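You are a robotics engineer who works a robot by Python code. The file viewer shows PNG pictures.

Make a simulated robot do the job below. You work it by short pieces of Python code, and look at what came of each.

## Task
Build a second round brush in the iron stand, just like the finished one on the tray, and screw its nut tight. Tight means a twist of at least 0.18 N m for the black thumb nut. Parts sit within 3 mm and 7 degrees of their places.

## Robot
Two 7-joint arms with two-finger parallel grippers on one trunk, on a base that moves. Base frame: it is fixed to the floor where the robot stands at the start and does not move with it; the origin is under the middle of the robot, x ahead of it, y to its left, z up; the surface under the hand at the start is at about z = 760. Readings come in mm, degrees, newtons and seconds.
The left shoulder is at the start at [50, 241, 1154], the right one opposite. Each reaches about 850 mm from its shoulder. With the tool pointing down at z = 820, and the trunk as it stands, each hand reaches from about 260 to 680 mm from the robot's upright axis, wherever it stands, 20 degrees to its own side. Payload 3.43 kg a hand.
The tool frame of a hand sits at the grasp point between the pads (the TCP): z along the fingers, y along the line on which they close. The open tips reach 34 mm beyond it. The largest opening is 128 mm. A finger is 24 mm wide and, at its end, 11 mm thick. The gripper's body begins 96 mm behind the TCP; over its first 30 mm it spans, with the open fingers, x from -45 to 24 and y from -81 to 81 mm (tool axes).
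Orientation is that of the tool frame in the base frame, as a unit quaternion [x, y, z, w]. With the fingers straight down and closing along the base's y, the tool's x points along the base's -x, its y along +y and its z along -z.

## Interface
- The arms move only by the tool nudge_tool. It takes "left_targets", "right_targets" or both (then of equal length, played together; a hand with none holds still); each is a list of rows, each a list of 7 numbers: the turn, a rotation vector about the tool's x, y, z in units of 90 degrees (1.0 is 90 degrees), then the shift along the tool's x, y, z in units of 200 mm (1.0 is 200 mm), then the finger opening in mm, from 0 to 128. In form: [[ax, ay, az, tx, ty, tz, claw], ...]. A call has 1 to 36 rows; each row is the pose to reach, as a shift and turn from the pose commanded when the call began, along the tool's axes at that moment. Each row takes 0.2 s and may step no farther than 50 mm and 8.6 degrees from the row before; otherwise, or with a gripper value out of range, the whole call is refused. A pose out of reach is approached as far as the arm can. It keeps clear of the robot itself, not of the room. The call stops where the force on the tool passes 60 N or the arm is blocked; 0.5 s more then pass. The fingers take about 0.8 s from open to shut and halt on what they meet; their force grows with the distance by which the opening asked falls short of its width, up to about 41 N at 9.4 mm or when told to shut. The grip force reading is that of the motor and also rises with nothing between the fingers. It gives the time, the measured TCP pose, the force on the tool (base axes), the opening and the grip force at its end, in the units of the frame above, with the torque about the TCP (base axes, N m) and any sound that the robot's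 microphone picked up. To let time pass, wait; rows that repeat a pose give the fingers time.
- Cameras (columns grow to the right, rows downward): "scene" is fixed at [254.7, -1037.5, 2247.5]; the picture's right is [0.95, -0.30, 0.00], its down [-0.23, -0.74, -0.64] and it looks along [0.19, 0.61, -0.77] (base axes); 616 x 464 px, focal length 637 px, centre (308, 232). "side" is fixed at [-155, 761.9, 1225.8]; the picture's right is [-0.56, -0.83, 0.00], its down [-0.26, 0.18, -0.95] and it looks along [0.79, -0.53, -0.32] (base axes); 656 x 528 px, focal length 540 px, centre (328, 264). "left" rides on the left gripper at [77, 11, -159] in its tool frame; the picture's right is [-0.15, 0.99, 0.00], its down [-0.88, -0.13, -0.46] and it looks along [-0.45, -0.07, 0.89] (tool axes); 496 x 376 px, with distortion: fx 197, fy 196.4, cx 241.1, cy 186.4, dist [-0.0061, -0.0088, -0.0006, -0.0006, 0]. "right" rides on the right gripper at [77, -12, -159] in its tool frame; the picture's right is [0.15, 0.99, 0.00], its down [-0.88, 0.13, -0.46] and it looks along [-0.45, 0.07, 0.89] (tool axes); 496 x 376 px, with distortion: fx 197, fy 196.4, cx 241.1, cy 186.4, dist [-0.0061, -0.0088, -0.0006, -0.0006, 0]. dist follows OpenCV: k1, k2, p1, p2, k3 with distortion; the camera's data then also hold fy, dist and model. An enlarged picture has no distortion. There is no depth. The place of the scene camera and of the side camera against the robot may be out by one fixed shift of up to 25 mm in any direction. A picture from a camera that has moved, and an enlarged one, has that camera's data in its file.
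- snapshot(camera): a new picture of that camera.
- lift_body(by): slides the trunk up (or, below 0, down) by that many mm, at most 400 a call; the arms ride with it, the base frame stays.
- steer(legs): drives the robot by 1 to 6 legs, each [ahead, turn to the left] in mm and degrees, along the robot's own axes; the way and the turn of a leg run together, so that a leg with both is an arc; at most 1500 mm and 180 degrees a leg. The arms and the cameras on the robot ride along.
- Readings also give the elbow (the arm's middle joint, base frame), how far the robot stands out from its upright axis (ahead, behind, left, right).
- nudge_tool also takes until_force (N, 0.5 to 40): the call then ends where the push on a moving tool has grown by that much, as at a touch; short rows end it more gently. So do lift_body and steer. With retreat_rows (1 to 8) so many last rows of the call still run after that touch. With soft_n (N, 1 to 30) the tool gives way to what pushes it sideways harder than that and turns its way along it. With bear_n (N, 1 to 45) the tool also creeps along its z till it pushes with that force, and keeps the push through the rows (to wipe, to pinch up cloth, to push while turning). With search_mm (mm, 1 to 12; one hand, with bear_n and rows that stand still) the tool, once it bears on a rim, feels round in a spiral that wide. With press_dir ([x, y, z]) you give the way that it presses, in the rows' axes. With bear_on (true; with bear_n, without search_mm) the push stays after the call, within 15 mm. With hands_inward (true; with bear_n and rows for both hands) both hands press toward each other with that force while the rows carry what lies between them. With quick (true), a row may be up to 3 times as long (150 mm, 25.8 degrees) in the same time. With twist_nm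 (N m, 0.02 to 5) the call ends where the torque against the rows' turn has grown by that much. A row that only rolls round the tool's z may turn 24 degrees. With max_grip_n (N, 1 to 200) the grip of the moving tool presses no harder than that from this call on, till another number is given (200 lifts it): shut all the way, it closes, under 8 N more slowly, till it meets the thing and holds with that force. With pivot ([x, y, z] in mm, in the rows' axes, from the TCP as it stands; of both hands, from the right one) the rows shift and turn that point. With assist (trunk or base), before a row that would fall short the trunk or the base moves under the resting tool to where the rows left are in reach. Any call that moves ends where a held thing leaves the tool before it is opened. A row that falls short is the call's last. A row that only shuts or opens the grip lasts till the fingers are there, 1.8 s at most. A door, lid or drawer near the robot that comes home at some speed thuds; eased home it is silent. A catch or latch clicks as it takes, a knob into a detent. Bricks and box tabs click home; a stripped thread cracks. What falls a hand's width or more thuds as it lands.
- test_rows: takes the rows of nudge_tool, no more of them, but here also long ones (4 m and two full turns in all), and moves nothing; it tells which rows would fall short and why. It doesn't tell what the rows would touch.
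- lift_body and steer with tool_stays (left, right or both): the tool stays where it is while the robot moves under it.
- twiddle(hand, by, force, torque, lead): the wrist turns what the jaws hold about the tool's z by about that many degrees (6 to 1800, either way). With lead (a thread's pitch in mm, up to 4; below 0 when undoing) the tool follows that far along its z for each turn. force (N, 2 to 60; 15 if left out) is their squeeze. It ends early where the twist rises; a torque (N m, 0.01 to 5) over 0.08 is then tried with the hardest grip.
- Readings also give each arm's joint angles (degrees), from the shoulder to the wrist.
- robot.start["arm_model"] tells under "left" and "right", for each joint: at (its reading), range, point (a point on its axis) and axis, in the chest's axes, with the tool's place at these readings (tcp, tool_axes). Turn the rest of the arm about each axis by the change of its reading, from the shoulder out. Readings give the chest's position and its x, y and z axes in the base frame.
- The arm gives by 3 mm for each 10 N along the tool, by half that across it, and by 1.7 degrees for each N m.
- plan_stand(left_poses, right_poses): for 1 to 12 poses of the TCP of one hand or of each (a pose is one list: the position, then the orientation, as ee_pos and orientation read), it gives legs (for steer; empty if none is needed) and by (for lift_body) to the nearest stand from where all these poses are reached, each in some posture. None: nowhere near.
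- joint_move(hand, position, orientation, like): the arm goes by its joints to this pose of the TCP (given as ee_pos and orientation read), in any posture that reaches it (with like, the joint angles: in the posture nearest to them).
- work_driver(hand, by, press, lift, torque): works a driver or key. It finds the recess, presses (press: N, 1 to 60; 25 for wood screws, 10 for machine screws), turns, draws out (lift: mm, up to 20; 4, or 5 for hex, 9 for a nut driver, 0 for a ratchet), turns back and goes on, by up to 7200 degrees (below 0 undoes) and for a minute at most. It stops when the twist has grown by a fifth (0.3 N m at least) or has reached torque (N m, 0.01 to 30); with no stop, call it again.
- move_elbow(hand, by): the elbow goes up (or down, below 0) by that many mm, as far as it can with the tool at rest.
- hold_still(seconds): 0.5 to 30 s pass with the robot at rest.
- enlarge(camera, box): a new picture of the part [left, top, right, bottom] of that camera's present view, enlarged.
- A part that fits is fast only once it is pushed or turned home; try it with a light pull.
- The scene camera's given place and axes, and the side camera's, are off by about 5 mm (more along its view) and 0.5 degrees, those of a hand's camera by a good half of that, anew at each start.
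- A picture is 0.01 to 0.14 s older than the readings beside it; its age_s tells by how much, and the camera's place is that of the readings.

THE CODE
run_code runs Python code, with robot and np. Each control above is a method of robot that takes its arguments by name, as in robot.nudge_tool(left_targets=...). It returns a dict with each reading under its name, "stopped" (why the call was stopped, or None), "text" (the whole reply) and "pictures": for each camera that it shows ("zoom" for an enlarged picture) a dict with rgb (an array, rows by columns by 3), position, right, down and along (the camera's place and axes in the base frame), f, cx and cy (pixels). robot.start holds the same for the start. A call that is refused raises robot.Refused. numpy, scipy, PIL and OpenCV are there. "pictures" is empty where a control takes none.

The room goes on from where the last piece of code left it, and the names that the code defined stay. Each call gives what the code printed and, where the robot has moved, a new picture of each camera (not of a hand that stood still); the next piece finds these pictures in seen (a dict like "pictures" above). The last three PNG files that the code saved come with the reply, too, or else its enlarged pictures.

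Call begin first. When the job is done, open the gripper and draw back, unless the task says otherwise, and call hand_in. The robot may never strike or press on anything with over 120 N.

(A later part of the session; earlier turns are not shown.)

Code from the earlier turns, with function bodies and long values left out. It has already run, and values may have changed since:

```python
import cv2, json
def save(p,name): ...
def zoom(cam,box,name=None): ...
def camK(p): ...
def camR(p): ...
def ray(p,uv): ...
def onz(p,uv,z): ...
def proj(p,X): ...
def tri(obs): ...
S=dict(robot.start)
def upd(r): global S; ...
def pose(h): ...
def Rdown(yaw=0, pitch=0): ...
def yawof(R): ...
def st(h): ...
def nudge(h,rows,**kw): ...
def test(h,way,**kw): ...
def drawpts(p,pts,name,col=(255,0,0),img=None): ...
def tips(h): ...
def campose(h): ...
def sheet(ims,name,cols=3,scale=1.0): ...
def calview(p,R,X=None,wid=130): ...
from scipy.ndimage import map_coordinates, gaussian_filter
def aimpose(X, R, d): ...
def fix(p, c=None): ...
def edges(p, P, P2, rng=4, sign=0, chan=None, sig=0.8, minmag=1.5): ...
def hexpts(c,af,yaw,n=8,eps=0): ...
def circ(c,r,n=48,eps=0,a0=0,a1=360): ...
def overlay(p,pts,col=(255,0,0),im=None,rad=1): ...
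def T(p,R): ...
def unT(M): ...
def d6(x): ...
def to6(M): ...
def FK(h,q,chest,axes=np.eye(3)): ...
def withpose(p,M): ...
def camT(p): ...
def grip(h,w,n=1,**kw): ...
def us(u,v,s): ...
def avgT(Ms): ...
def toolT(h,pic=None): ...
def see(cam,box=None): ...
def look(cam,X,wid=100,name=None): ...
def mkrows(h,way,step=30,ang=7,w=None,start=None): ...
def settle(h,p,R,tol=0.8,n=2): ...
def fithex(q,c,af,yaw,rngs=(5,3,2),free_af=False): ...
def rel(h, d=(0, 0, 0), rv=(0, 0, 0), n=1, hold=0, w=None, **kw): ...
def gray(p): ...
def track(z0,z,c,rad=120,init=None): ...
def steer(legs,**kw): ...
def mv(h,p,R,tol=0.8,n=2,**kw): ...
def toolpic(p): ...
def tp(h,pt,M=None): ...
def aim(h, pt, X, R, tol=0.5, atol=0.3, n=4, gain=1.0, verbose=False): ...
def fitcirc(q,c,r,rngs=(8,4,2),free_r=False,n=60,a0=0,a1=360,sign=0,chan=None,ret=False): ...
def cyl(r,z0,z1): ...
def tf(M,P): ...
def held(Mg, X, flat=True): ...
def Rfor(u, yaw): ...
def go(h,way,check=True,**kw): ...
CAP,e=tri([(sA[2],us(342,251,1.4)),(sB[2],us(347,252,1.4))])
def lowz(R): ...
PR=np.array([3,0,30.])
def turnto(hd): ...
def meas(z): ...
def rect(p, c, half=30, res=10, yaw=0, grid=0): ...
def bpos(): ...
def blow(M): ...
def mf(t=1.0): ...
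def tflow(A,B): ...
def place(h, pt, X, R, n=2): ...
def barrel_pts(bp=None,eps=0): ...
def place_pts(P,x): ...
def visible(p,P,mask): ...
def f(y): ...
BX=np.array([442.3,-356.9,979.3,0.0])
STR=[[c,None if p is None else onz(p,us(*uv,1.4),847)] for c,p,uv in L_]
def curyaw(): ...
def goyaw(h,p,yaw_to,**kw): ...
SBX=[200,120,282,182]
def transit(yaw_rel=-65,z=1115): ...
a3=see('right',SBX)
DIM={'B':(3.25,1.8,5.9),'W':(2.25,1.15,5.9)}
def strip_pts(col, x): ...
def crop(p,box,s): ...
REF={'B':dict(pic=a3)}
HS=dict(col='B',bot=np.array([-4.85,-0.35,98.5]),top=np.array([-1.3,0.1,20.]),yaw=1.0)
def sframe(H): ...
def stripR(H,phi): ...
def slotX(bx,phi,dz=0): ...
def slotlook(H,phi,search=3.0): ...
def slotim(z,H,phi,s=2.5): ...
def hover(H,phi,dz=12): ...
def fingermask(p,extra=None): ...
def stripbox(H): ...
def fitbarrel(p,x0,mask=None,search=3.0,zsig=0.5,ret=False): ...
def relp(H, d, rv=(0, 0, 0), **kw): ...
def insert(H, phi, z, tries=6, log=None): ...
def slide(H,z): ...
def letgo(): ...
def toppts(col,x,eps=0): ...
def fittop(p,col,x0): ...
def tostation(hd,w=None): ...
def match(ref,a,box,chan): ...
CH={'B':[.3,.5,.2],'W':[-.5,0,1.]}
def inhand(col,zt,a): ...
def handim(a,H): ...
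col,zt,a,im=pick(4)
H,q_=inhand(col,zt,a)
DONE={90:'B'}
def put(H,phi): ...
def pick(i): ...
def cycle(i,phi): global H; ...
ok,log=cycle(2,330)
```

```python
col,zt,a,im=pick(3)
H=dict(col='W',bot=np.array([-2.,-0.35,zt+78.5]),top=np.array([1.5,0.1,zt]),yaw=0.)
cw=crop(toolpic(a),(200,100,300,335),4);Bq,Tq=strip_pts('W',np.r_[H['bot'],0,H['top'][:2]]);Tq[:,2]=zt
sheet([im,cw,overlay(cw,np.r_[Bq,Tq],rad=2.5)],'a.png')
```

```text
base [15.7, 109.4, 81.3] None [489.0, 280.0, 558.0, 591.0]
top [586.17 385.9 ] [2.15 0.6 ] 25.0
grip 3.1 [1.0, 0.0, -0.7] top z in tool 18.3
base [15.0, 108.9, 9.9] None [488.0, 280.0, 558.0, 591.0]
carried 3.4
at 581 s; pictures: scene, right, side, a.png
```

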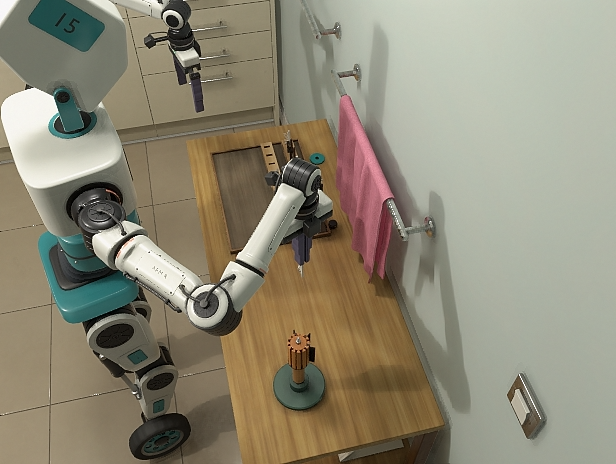

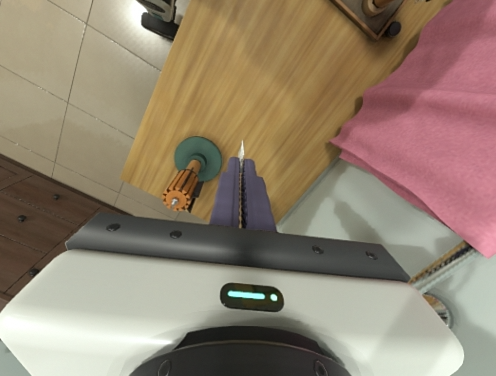

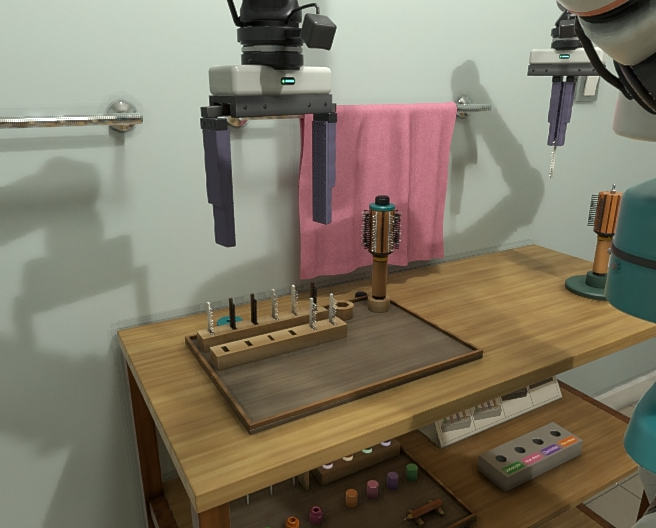

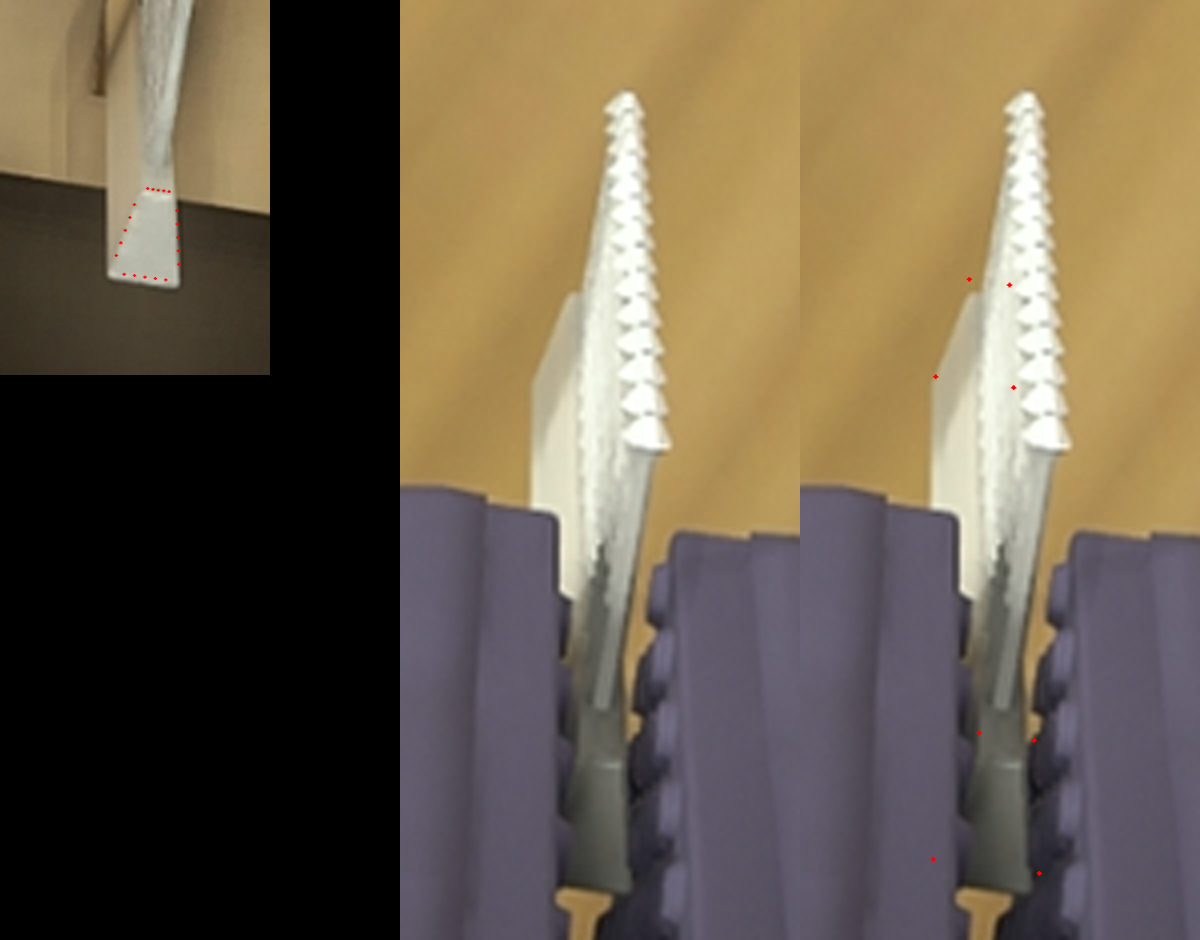

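```python
zb=zt+78.5;bl=onz(cw,(132,385),zb);fl=onz(cw,(170,294),zb);tipb=onz(cw,(225,106),zb-4);tb_=onz(cw,(200,891),zt);tipt=onz(cw,(246,438),zt+9);root=onz(cw,(203,707),zt+9)
print(bl,fl,tipb,tb_,tipt,root)
yw=np.degrees(np.arctan2(tipt[1]-root[1],tipt[0]-root[0]));yw2=np.degrees(np.arctan2(tipb[1]-(bl[1]+2.25),tipb[0]-bl[0]));print(yw,yw2)
yw=(yw+yw2)/2
H=dict(col='W',bot=np.array([bl[0]-2.25*np.sin(np.radians(yw)),bl[1]+2.25,zb]),top=np.array([tb_[0],0.0,zt]),yaw=yw);print(H)
REF['W']=dict(pic=a,H=dict(H),tip=(244,116,268,140),cor=(226,166,247,206),top=(240,284,257,332))
ok,log=put(H,120);print(ok);sheet(log[-3:],'a.png',cols=3)
```

```text
[-2.54 -2.71 96.85] [ 3.04 -1.31 96.85] [15.05  0.05 92.85] [ 0.44  0.85 18.35] [17.46  0.34 27.35] [ 5.21  0.29 27.35]
0.26732688090738793 1.6723724354877523
{'col': 'W', 'bot': array([-2.58, -0.46, 96.85]), 'top': array([ 0.44,  0.  , 18.35]), 'yaw': np.float64(0.9698496581975701)}
 barrel [ 442.8  -358.18  978.96   -1.09] (42, 0.19) [-1.96  2.15 10.36] [78.8, 93.4, -62.9, 103.1, -83.6, 105.2, -99.1]
  hover [-0.55  0.44  4.6 ] (39, 0.13)
  try 0 [ 0.19  0.26 -6.03] (31, 0.14) free [0.0, 0.0, 0.3]
  slid to depth 59.5 None [-0.5, 0.3, -0.8]
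 after [ 442.93 -357.79  979.34   -0.59] (144, 0.24)
True
at 598 s; pictures: scene, right, side, a.png
```

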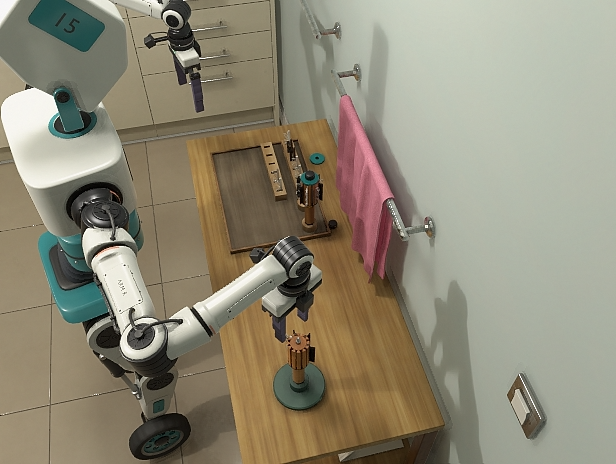

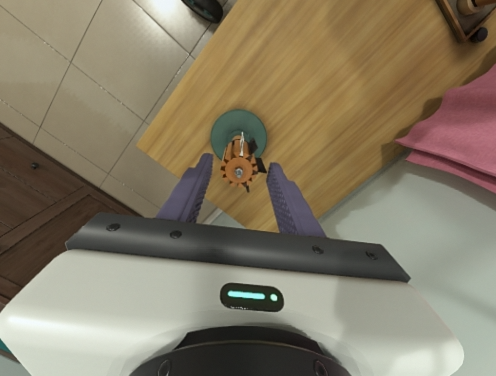

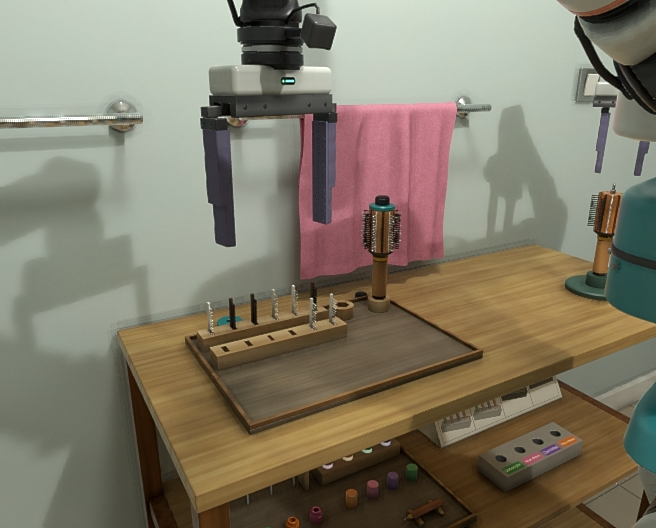

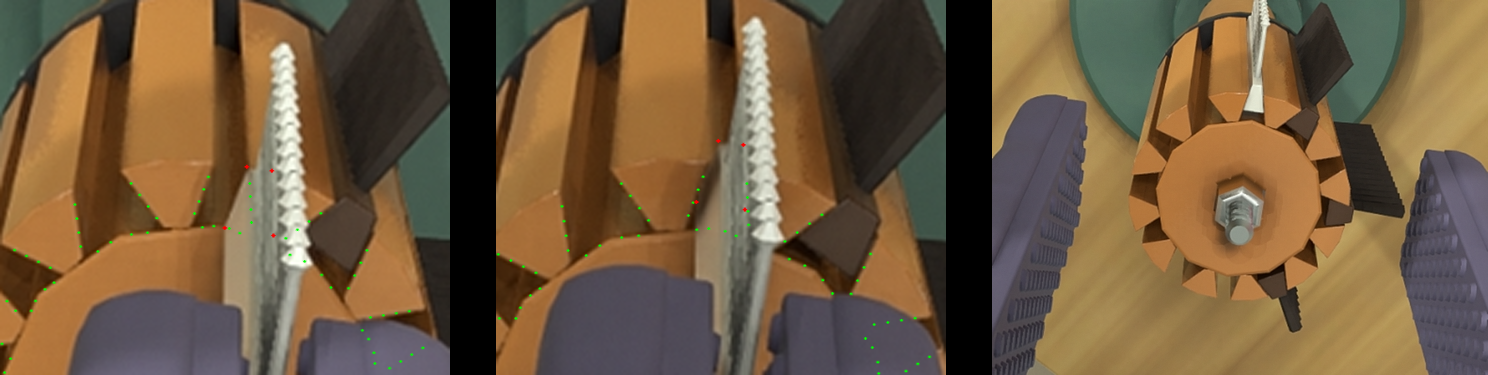

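```python
ok,log=cycle(1,60)
if ok:
    ok,l2=cycle(0,0);log+=l2
sheet(log,'a.png',cols=3,scale=0.85)
```

```text
base [15.7, 106.2, 79.8] None [491.0, 280.0, 558.0, 590.0]
top [580.59 306.23] [1.85 0.6 ] 24.8
grip 3.0 [-0.6, 0.5, -0.5] top z in tool 20.0
base [11.4, 106.0, 11.3] None [490.0, 280.0, 558.0, 589.0]
carried 3.5
in hand [-2.21 -0.41 98.49] [ 1.54  0.   19.99] yaw 1.4 [1.0, 1.0, 0.88] tip/corner dx 0.39 0.34
 barrel [ 442.73 -356.97  979.24   -0.76] (50, 0.18) [-0.34 -2.95 13.7 ] [78.4, 94.0, -61.8, 101.5, -84.0, 104.1, -40.8]
  hover [ 0.19 -0.08  2.73] (41, 0.16)
  try 0 [-0.04  0.31 -6.19] (35, 0.2) free [0.4, 1.0, 0.5]
  slid to depth 59.7 None [-0.2, -0.1, -0.2]
 after [ 442.25 -357.3   979.55   -0.93] (135, 0.29)
OK 1 60
base [13.5, 106.4, 78.1] None [488.0, 280.0, 558.0, 591.0]
top [578.19 265.64] [ 1.85 -0.45] 24.6
grip 3.6 [0.1, 0.1, -0.6] top z in tool 20.2
base [12.4, 105.4, 10.8] None [493.0, 280.0, 559.0, 589.0]
carried 3.6
in hand [-1.85 -0.52 98.73] [ 1.53  0.   20.23] yaw 0.4 [1.0, 1.0, 0.88] tip/corner dx 0.72 0.72
 barrel [ 442.46 -357.62  979.02   -0.97] (52, 0.13) [-0.3  -0.79 12.98] [80.8, 93.1, -64.1, 99.6, -87.5, 104.0, 17.8]
  hover [1.05 0.58 3.86] (47, 0.19)
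  try 0 [ 1.05 -0.63  2.78] (47, 0.19) stopped [-0.2, 0.2, -0.3]
  try 1 [-0.22 -0.47 -4.05] (39, 0.17) free [-0.3, 0.0, 0.1]
  slid to depth 61.4 None [0.6, -0.2, 0.9]
 after [ 442.37 -357.6   979.62   -0.52] (144, 0.19)
OK 0 0
at 681 s; pictures: scene, right, left, side, a.png
```

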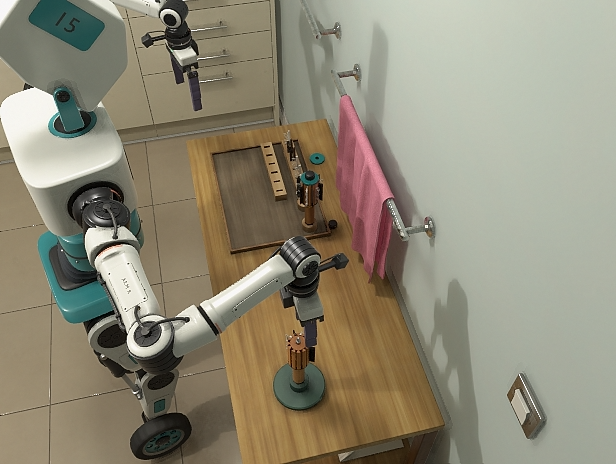

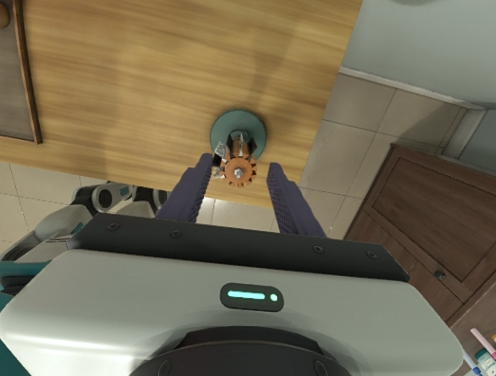

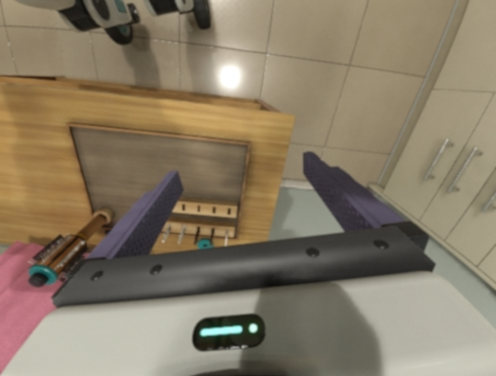

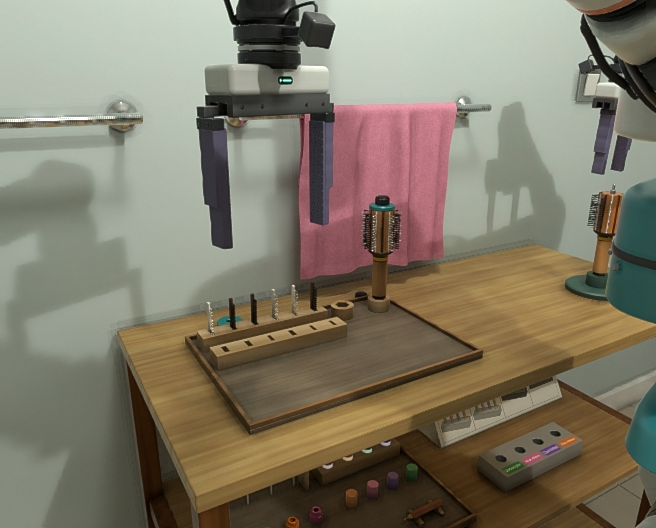

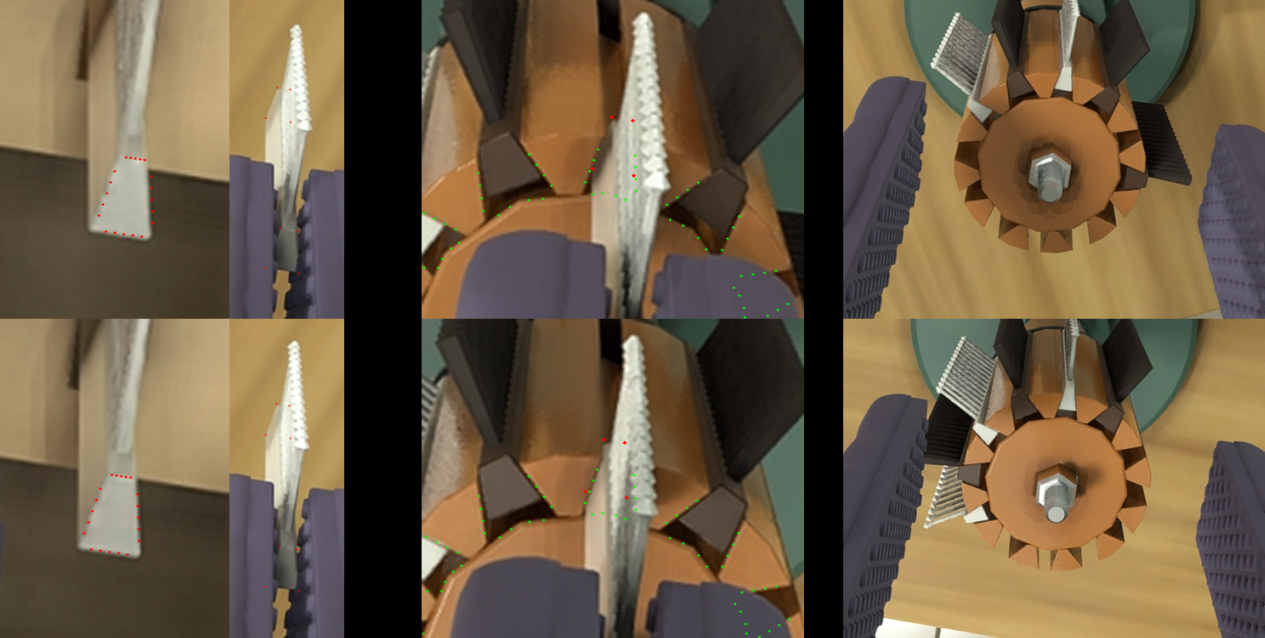

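```python
ok,log=cycle(11,300)
if ok:
    ok,l2=cycle(10,270);log+=l2
sheet(log,'a.png',cols=3,scale=0.85)
```

```text
base [14.3, 106.0, 79.6] None [488.0, 280.0, 558.0, 591.0]
top [661.7  460.08] [2.45 0.3 ] 24.9
grip 3.0 [0.5, -0.1, 0.6] top z in tool 19.8
base [16.3, 107.7, 10.5] None [492.0, 280.0, 558.0, 589.0]
carried 3.6
in hand [-2.35 -0.45 98.34] [ 0.43  0.   19.84] yaw 1.2 [1.0, 1.0, 0.91] tip/corner dx 0.25 0.20
 barrel [ 443.3  -357.32  979.13   -0.54] (54, 0.2) [ 1.42  1.61 11.02] [77.3, 94.2, -61.4, 99.0, -88.5, 105.2, 75.2]
  hover [-0.21 -0.72  2.79] (41, 0.21)
  try 0 [-0.79 -0.71  2.61] (39, 0.21) stopped [0.9, 1.0, -1.3]
  try 1 [-0.79 -0.26 -4.2 ] (33, 0.18) free [-0.5, 0.9, 0.5]
  slid to depth 60.6 None [-0.2, -0.2, -0.9]
 after [ 443.42 -357.8   979.73    0.24] (143, 0.2)
OK 11 300
base [13.5, 104.7, 81.7] None [488.0, 280.0, 558.0, 591.0]
top [657.64 420.1 ] [ 1.1  -0.15] 14.8
grip 5.4 [0.5, 0.5, 0.5] top z in tool 20.9
base [13.9, 105.1, 10.2] None [487.0, 280.0, 558.0, 591.0]
carried 5.8
in hand [-3.5  -0.37 99.41] [ 1.33  0.1  20.91] yaw 1.6 [0.98, 0.98, 0.99] tip/corner dx 1.36 1.33
 barrel [ 443.62 -356.7   979.32    0.12] (52, 0.16) [-0.49  1.78 11.02] [78.3, 92.7, -61.8, 99.4, -89.7, 107.6, 104.9]
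  hover [1.25 0.72 3.65] (51, 0.17)
  try 0 [-0.13 -0.33 -4.98] (28, 0.18) free [0.1, 0.3, -0.7]
  slid to depth 62.3 None [0.4, 0.6, 0.9]
 after [ 443.52 -357.06  979.61    0.71] (144, 0.21)
OK 10 270
at 777 s; pictures: scene, right, left, side, a.png
```

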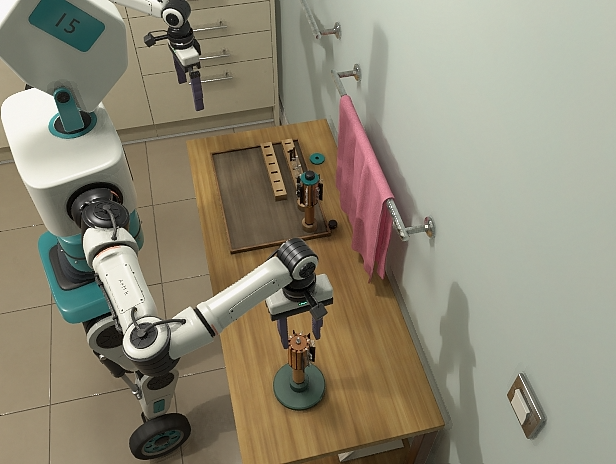

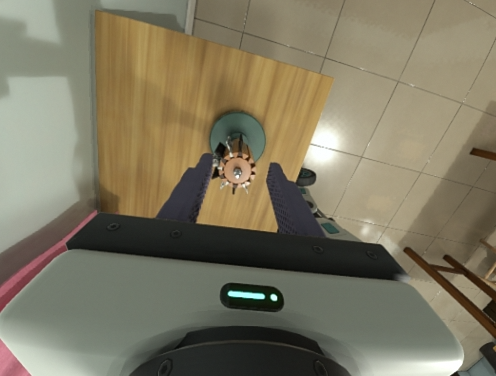

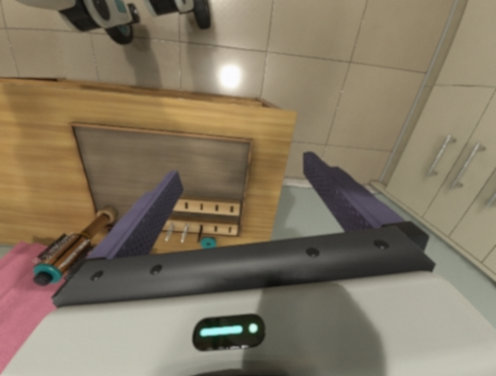

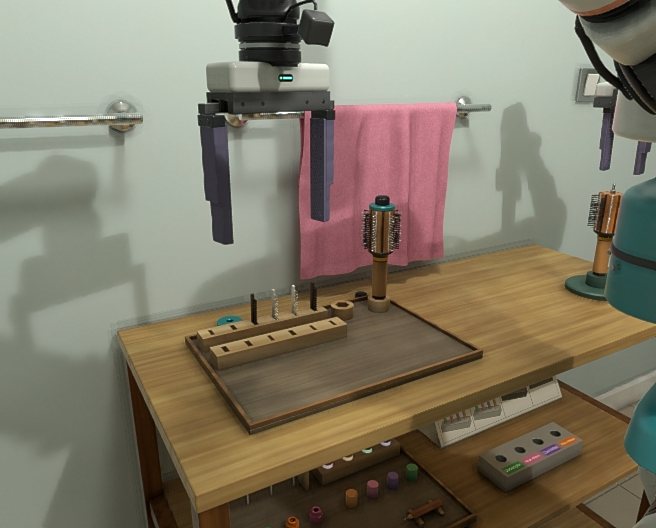

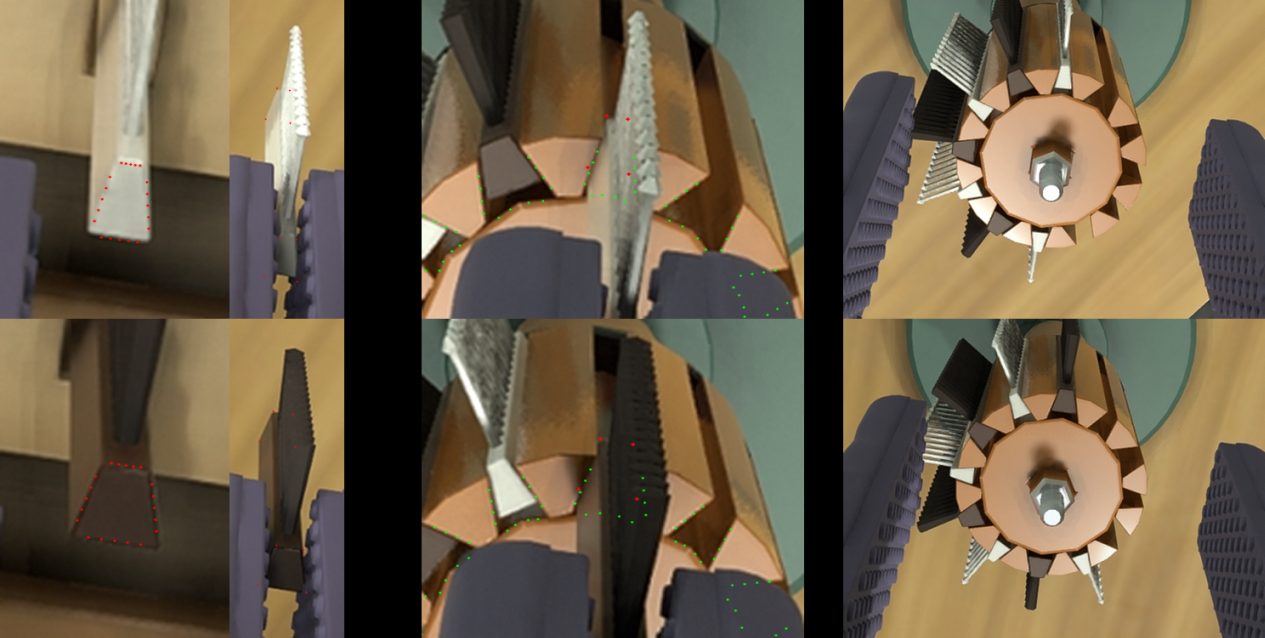

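```python
ok,log=cycle(8,240)
if ok:
    ok,l2=cycle(9,210);log+=l2
sheet(log,'a.png',cols=3,scale=0.85)
```

```text
base [14.3, 107.7, 80.6] None [491.0, 280.0, 557.0, 590.0]
top [652.58 341.15] [1.25 0.6 ] 23.4
grip 3.7 [-0.2, 0.1, -0.4] top z in tool 20.0
base [14.0, 105.3, 9.1] None [494.0, 280.0, 558.0, 589.0]
carried 3.7
in hand [-3.16 -0.56 98.45] [ 0.14  0.   19.95] yaw 0.2 [1.0, 1.0, 0.95] tip/corner dx -0.56 -0.62
 barrel [ 443.34 -357.87  979.29    0.68] (54, 0.18) [ 1.57 -0.05 13.23] [79.4, 91.8, -62.6, 99.4, -88.7, 108.5, 136.7]
  hover [ 0.63 -0.38  1.94] (41, 0.2)
  try 0 [-0.83 -0.11 -5.34] (27, 0.16) free [-0.8, -0.3, -0.2]
  slid to depth 60.0 None [-0.5, -0.5, 0.6]
 after [ 442.76 -357.66  979.54    0.46] (144, 0.23)
OK 8 240
base [15.0, 105.8, 80.2] None [488.0, 280.0, 557.0, 591.0]
top [655.57 380.5 ] [ 2.6  -1.05] 14.7
grip 5.3 [-0.2, 0.5, 0.2] top z in tool 20.6
base [14.6, 108.4, 9.8] None [493.0, 280.0, 558.0, 589.0]
carried 5.7
in hand [-2.06 -0.17 99.07] [ 2.02  0.1  20.57] yaw 1.5 [0.99, 0.99, 0.99] tip/corner dx 2.76 2.83
 barrel [ 444.8  -357.85  979.07    0.34] (46, 0.21) [-1.5  -0.36 11.74] [79.1, 93.7, -62.0, 100.4, -86.6, 109.2, 165.5]
  hover [0.47 0.11 2.09] (47, 0.22)
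  try 0 [ 0.09 -0.03 -3.66] (37, 0.22) free [0.4, 0.0, -0.6]
  slid to depth 62.1 None [0.3, 0.1, -0.4]
 after [ 443.64 -357.6   978.94   -0.28] (144, 0.22)
OK 9 210
at 875 s; pictures: scene, right, side, a.png
```

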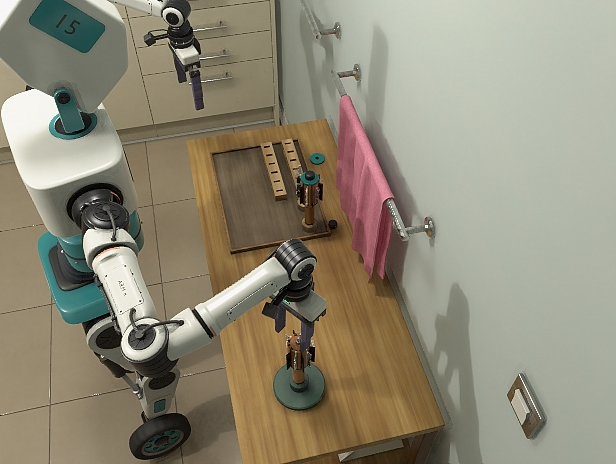

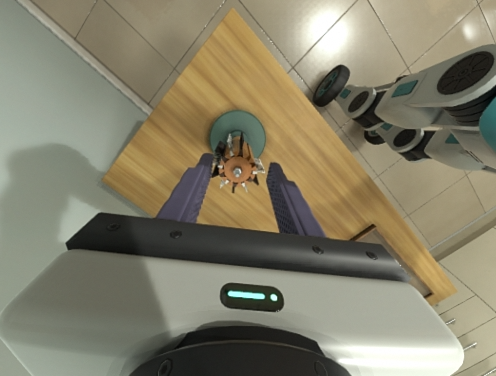

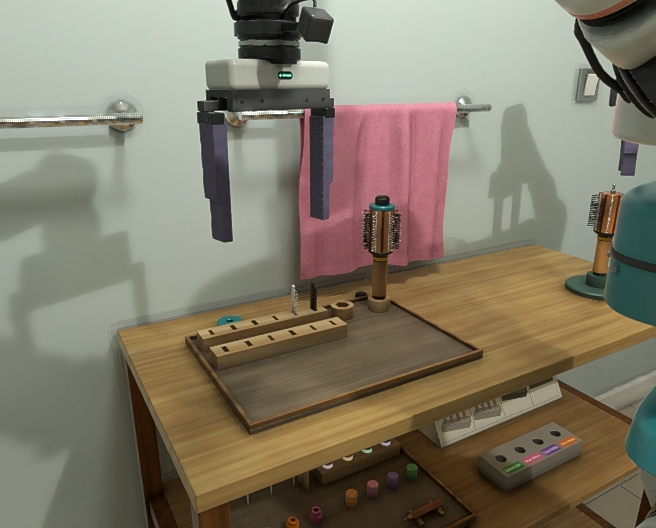

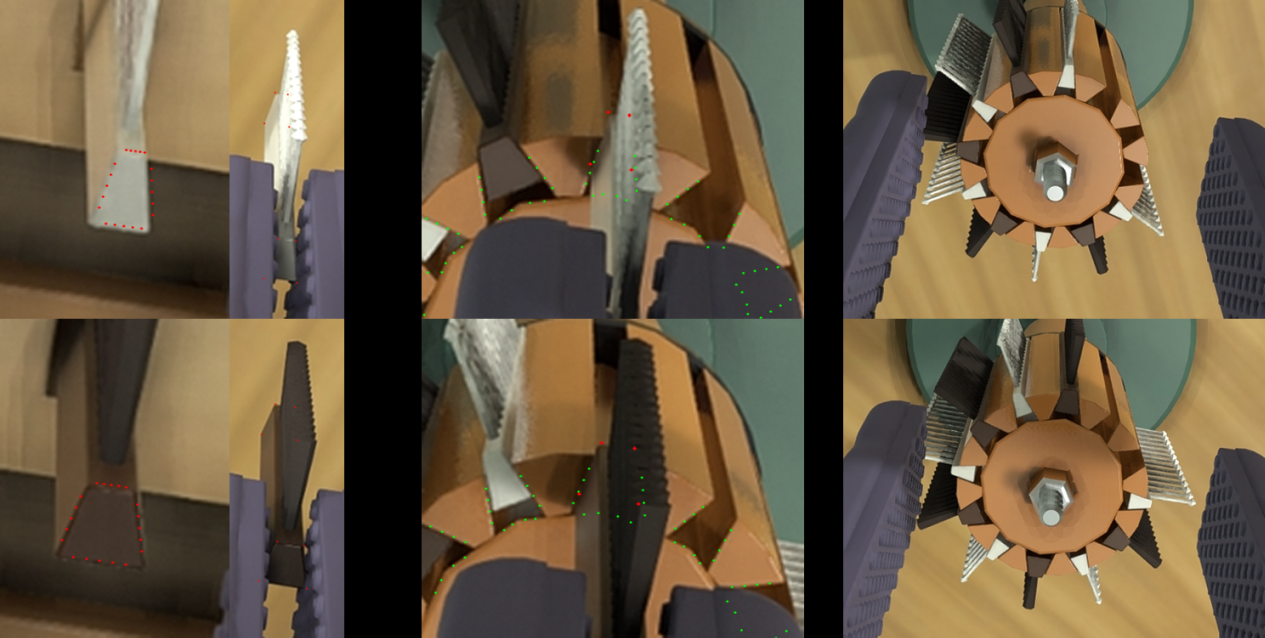

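```python
ok,log=cycle(7,180)
if ok:
    ok,l2=cycle(6,150);log+=l2
sheet(log,'a.png',cols=3,scale=0.85)
```

```text
base [14.5, 106.4, 79.8] None [489.0, 280.0, 558.0, 591.0]
top [649.31 301.2 ] [0.95 0.45] 22.4
grip 3.7 [-0.1, 0.4, 1.0] top z in tool 20.0
base [12.1, 103.7, 8.3] None [487.0, 280.0, 557.0, 591.0]
carried 3.7
in hand [-2.93 -0.89 98.5 ] [ 0.17  0.   20.  ] yaw -3.8 [0.99, 0.96, 0.89] tip/corner dx -0.33 -0.39
 barrel [ 443.93 -358.42  979.19   -0.23] (45, 0.18) [-1.63  0.54 11.4 ] [79.7, 91.7, -62.9, 100.9, -84.9, 108.2, -157.9]
  hover [ 0.59 -0.22  3.26] (45, 0.18)
  try 0 [ 0.29 -0.2  -6.71] (32, 0.2) free [0.1, -0.1, -0.4]
  slid to depth 58.7 None [0.3, -0.2, 0.0]
 after [ 443.92 -357.51  979.43   -1.35] (144, 0.24)
OK 7 180
base [14.0, 107.3, 82.1] None [484.0, 280.0, 557.0, 593.0]
top [647.66 260.21] [ 2.6  -1.05] 16.3
grip 5.4 [1.3, -0.5, -0.3] top z in tool 20.1
base [13.2, 106.4, 9.6] None [488.0, 280.0, 557.0, 590.0]
carried 5.4
in hand [-2.84 -0.4  98.55] [ 1.59  0.1  20.05] yaw 1.1 [0.99, 0.99, 0.99] tip/corner dx 2.01 2.01
 barrel [ 443.63 -357.59  979.4    -1.33] (49, 0.2) [ 0.2  -0.52 10.66] [78.8, 92.9, -62.5, 101.1, -83.6, 107.6, -131.2]
  hover [0.95 0.69 3.38] (49, 0.19)
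  try 0 [ 0.3   0.19 -6.01] (33, 0.16) free [-0.6, -0.1, -0.2]
  slid to depth 59.4 None [-0.4, 0.5, 0.2]
 after [ 443.17 -357.26  979.47   -2.4 ] (144, 0.24)
OK 6 150
at 965 s; pictures: scene, right, side, a.png
```

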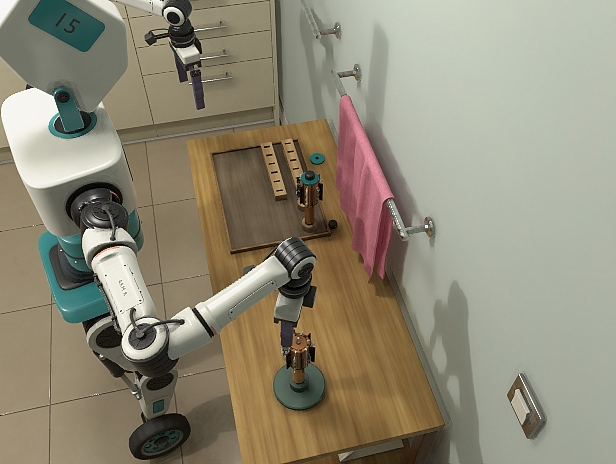

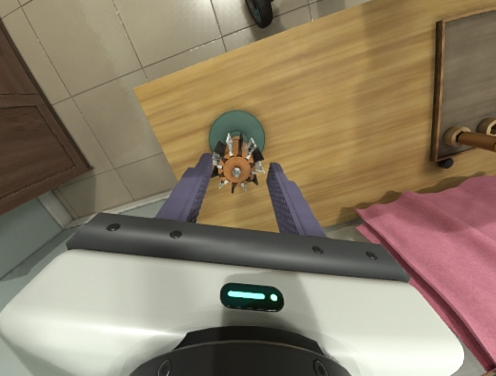

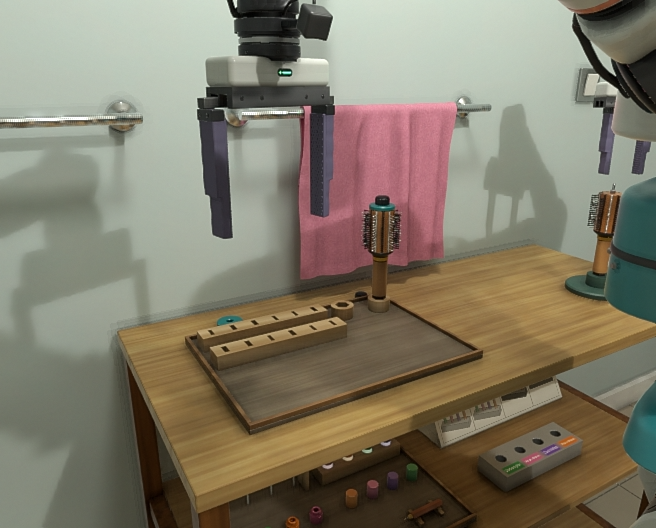

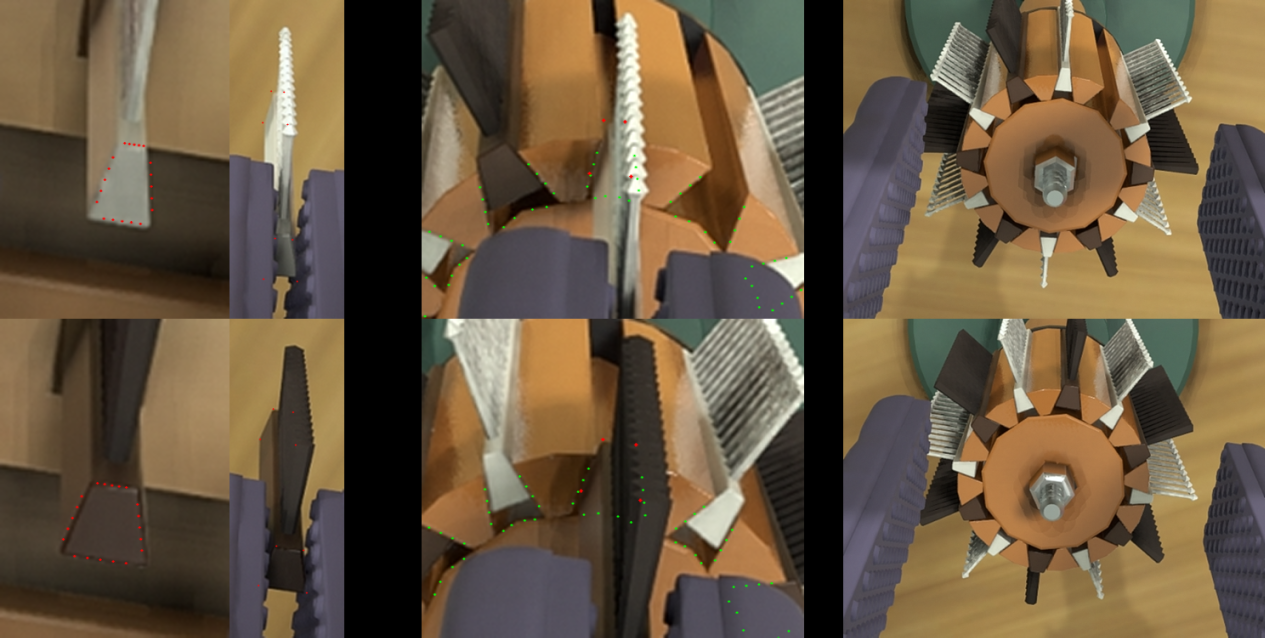

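```python
s=look('side',BX[:3]-[0,0,35],80);b=look('scene',BX[:3]-[0,0,25],64)
tostation(80,w=72);Rc=Rdown(0,8)
go('right',[([640,400,930],Rc),([690,395,865],Rc),(CAP+[-5,0,35]-Rc.apply(PR),Rc)],step=22,hold=3);st('right');print(S['right_joint angles'],S['right_elbow'])
a=look('right',CAP,90);c,r_,e,n=fitcirc(a,CAP,7.4,rngs=(6,3,2),free_r=True);print(c,r_,e,n)
sheet([s,b,overlay(a,np.r_[circ(c,r_),circ(c-[0,0,2],25)])],'a.png')
```

```text
base [12.8, 106.5, 80.9] None [486.0, 280.0, 558.0, 591.0]
right t976 [726.9 392.  834.5] yaw 0.4 z [0.134, 0.002, -0.991] w 72.0 g 0.1 F [0.3, 0.4, 1.0] T [0.01, -0.02, -0.01] stop None
[53.3, 76.5, -75.2, 63.6, -95.7, 64.5, -110.7] [564.9, 142.8, 1181.9]
[734.76 391.88 768.19] 6.599123461256843 0.4543663268481397 53
at 976 s; pictures: scene, right, left, side, a.png
```

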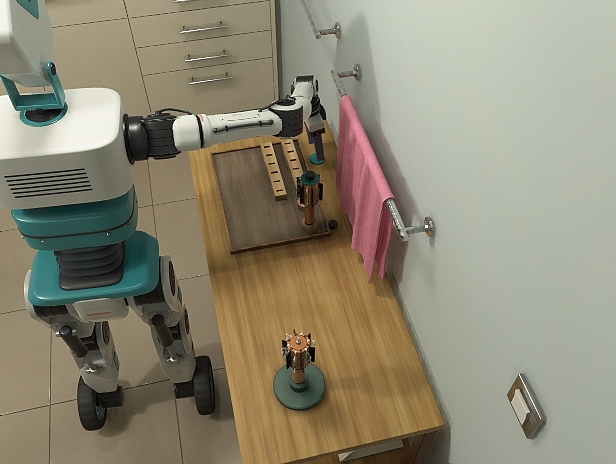

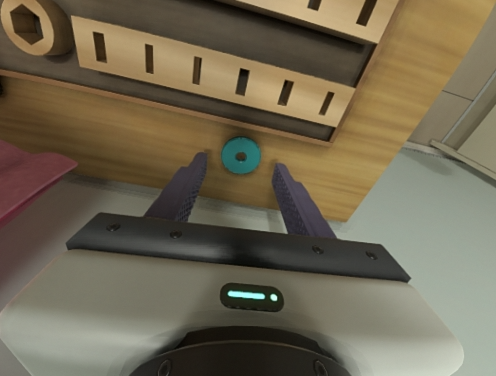

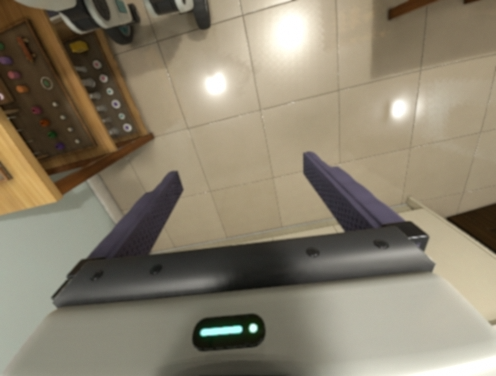

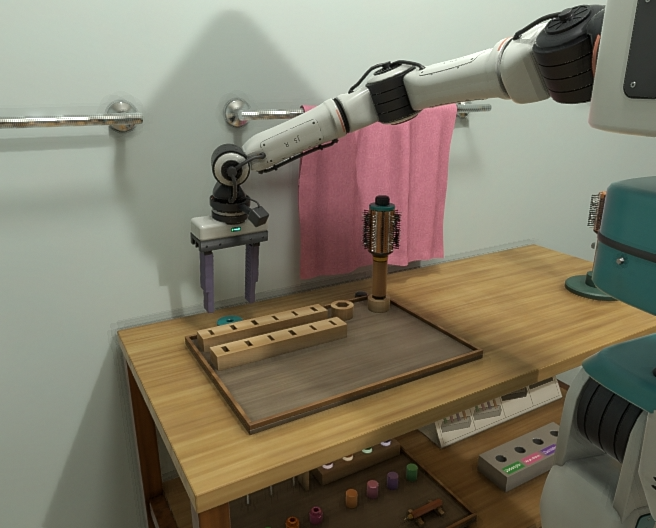

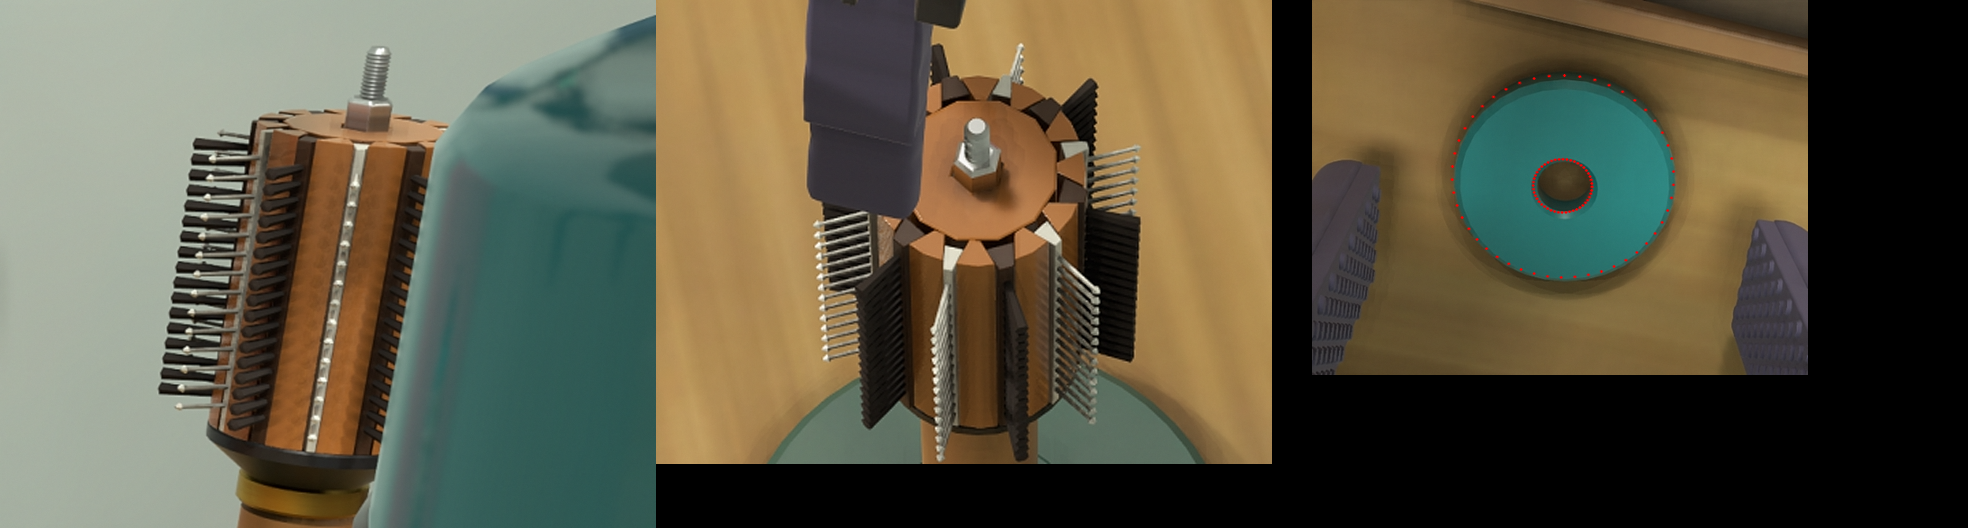

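```python
CAP=np.array([735.2,392.0,768.2])
print(place('right',PR,CAP+[0,0,9],Rc,n=1))
rel('right',(0,0,-16),n=16,until_force=2.5);st('right');print('lowest tip z',toolT('right')[2,3]+lowz(pose('right')[1]))
rel('right',(0,0,1.0),hold=2);print('lowest tip z',toolT('right')[2,3]+lowz(pose('right')[1]),tp('right',PR))
grip('right',0,1,max_grip_n=12);grip('right',0,1,max_grip_n=25);st('right')
a=look('right',CAP,90);Mg=a['M']
rel('right',(-5,0,30),n=4,hold=2);st('right')
a2=look('right',CAP+[-5,0,30],90);b2=look('side',CAP+[0,0,30],100)
c,r_,e,n=fitcirc(a,CAP,7.5,rngs=(8,4,2),free_r=False);c2,r2,e2,_=fitcirc(a,CAP,23.2,rngs=(8,4,2),free_r=True);print(c,e,c2,r2,e2)
sheet([overlay(a,np.r_[circ(c,7.5),circ(c2,r2)]),a2,b2],'a.png')
```

```text
(array([-1.04, -0.39, -0.75]), array([0.16, 0.22, 0.28]))
right t982 [733.9 392.6 794.6] yaw -0.2 z [0.142, -0.004, -0.99] w 72.0 g 0.3 F [-0.2, -0.1, -0.3] T [-0.03, -0.01, 0.03] stop stopped in row 15 (right hand): the force on the tool changed by as much as was asked; the commanded pose now lies on the row's line, as far along as the tool got
lowest tip z 759.3757441917404
lowest tip z 762.1891650084056 [735.44 392.29 767.52]
right t986 [733.7 393.  797.8] yaw -0.1 z [0.142, -0.004, -0.99] w 48.7 g 23.1 F [-0.7, 0.7, -0.4] T [-0.01, -0.03, 0.0] stop None
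right t987 [729.5 392.9 828.1] yaw -0.1 z [0.142, -0.004, -0.99] w 48.7 g 23.3 F [-0.1, 0.1, 0.0] T [-0.02, -0.01, -0.02] stop None
[734.39 392.64 768.2 ] 0.07409829467817437 [734.64 392.63 768.2 ] 23.544999777503886 0.4868276281938998
at 987 s; pictures: scene, right, side, a.png
```

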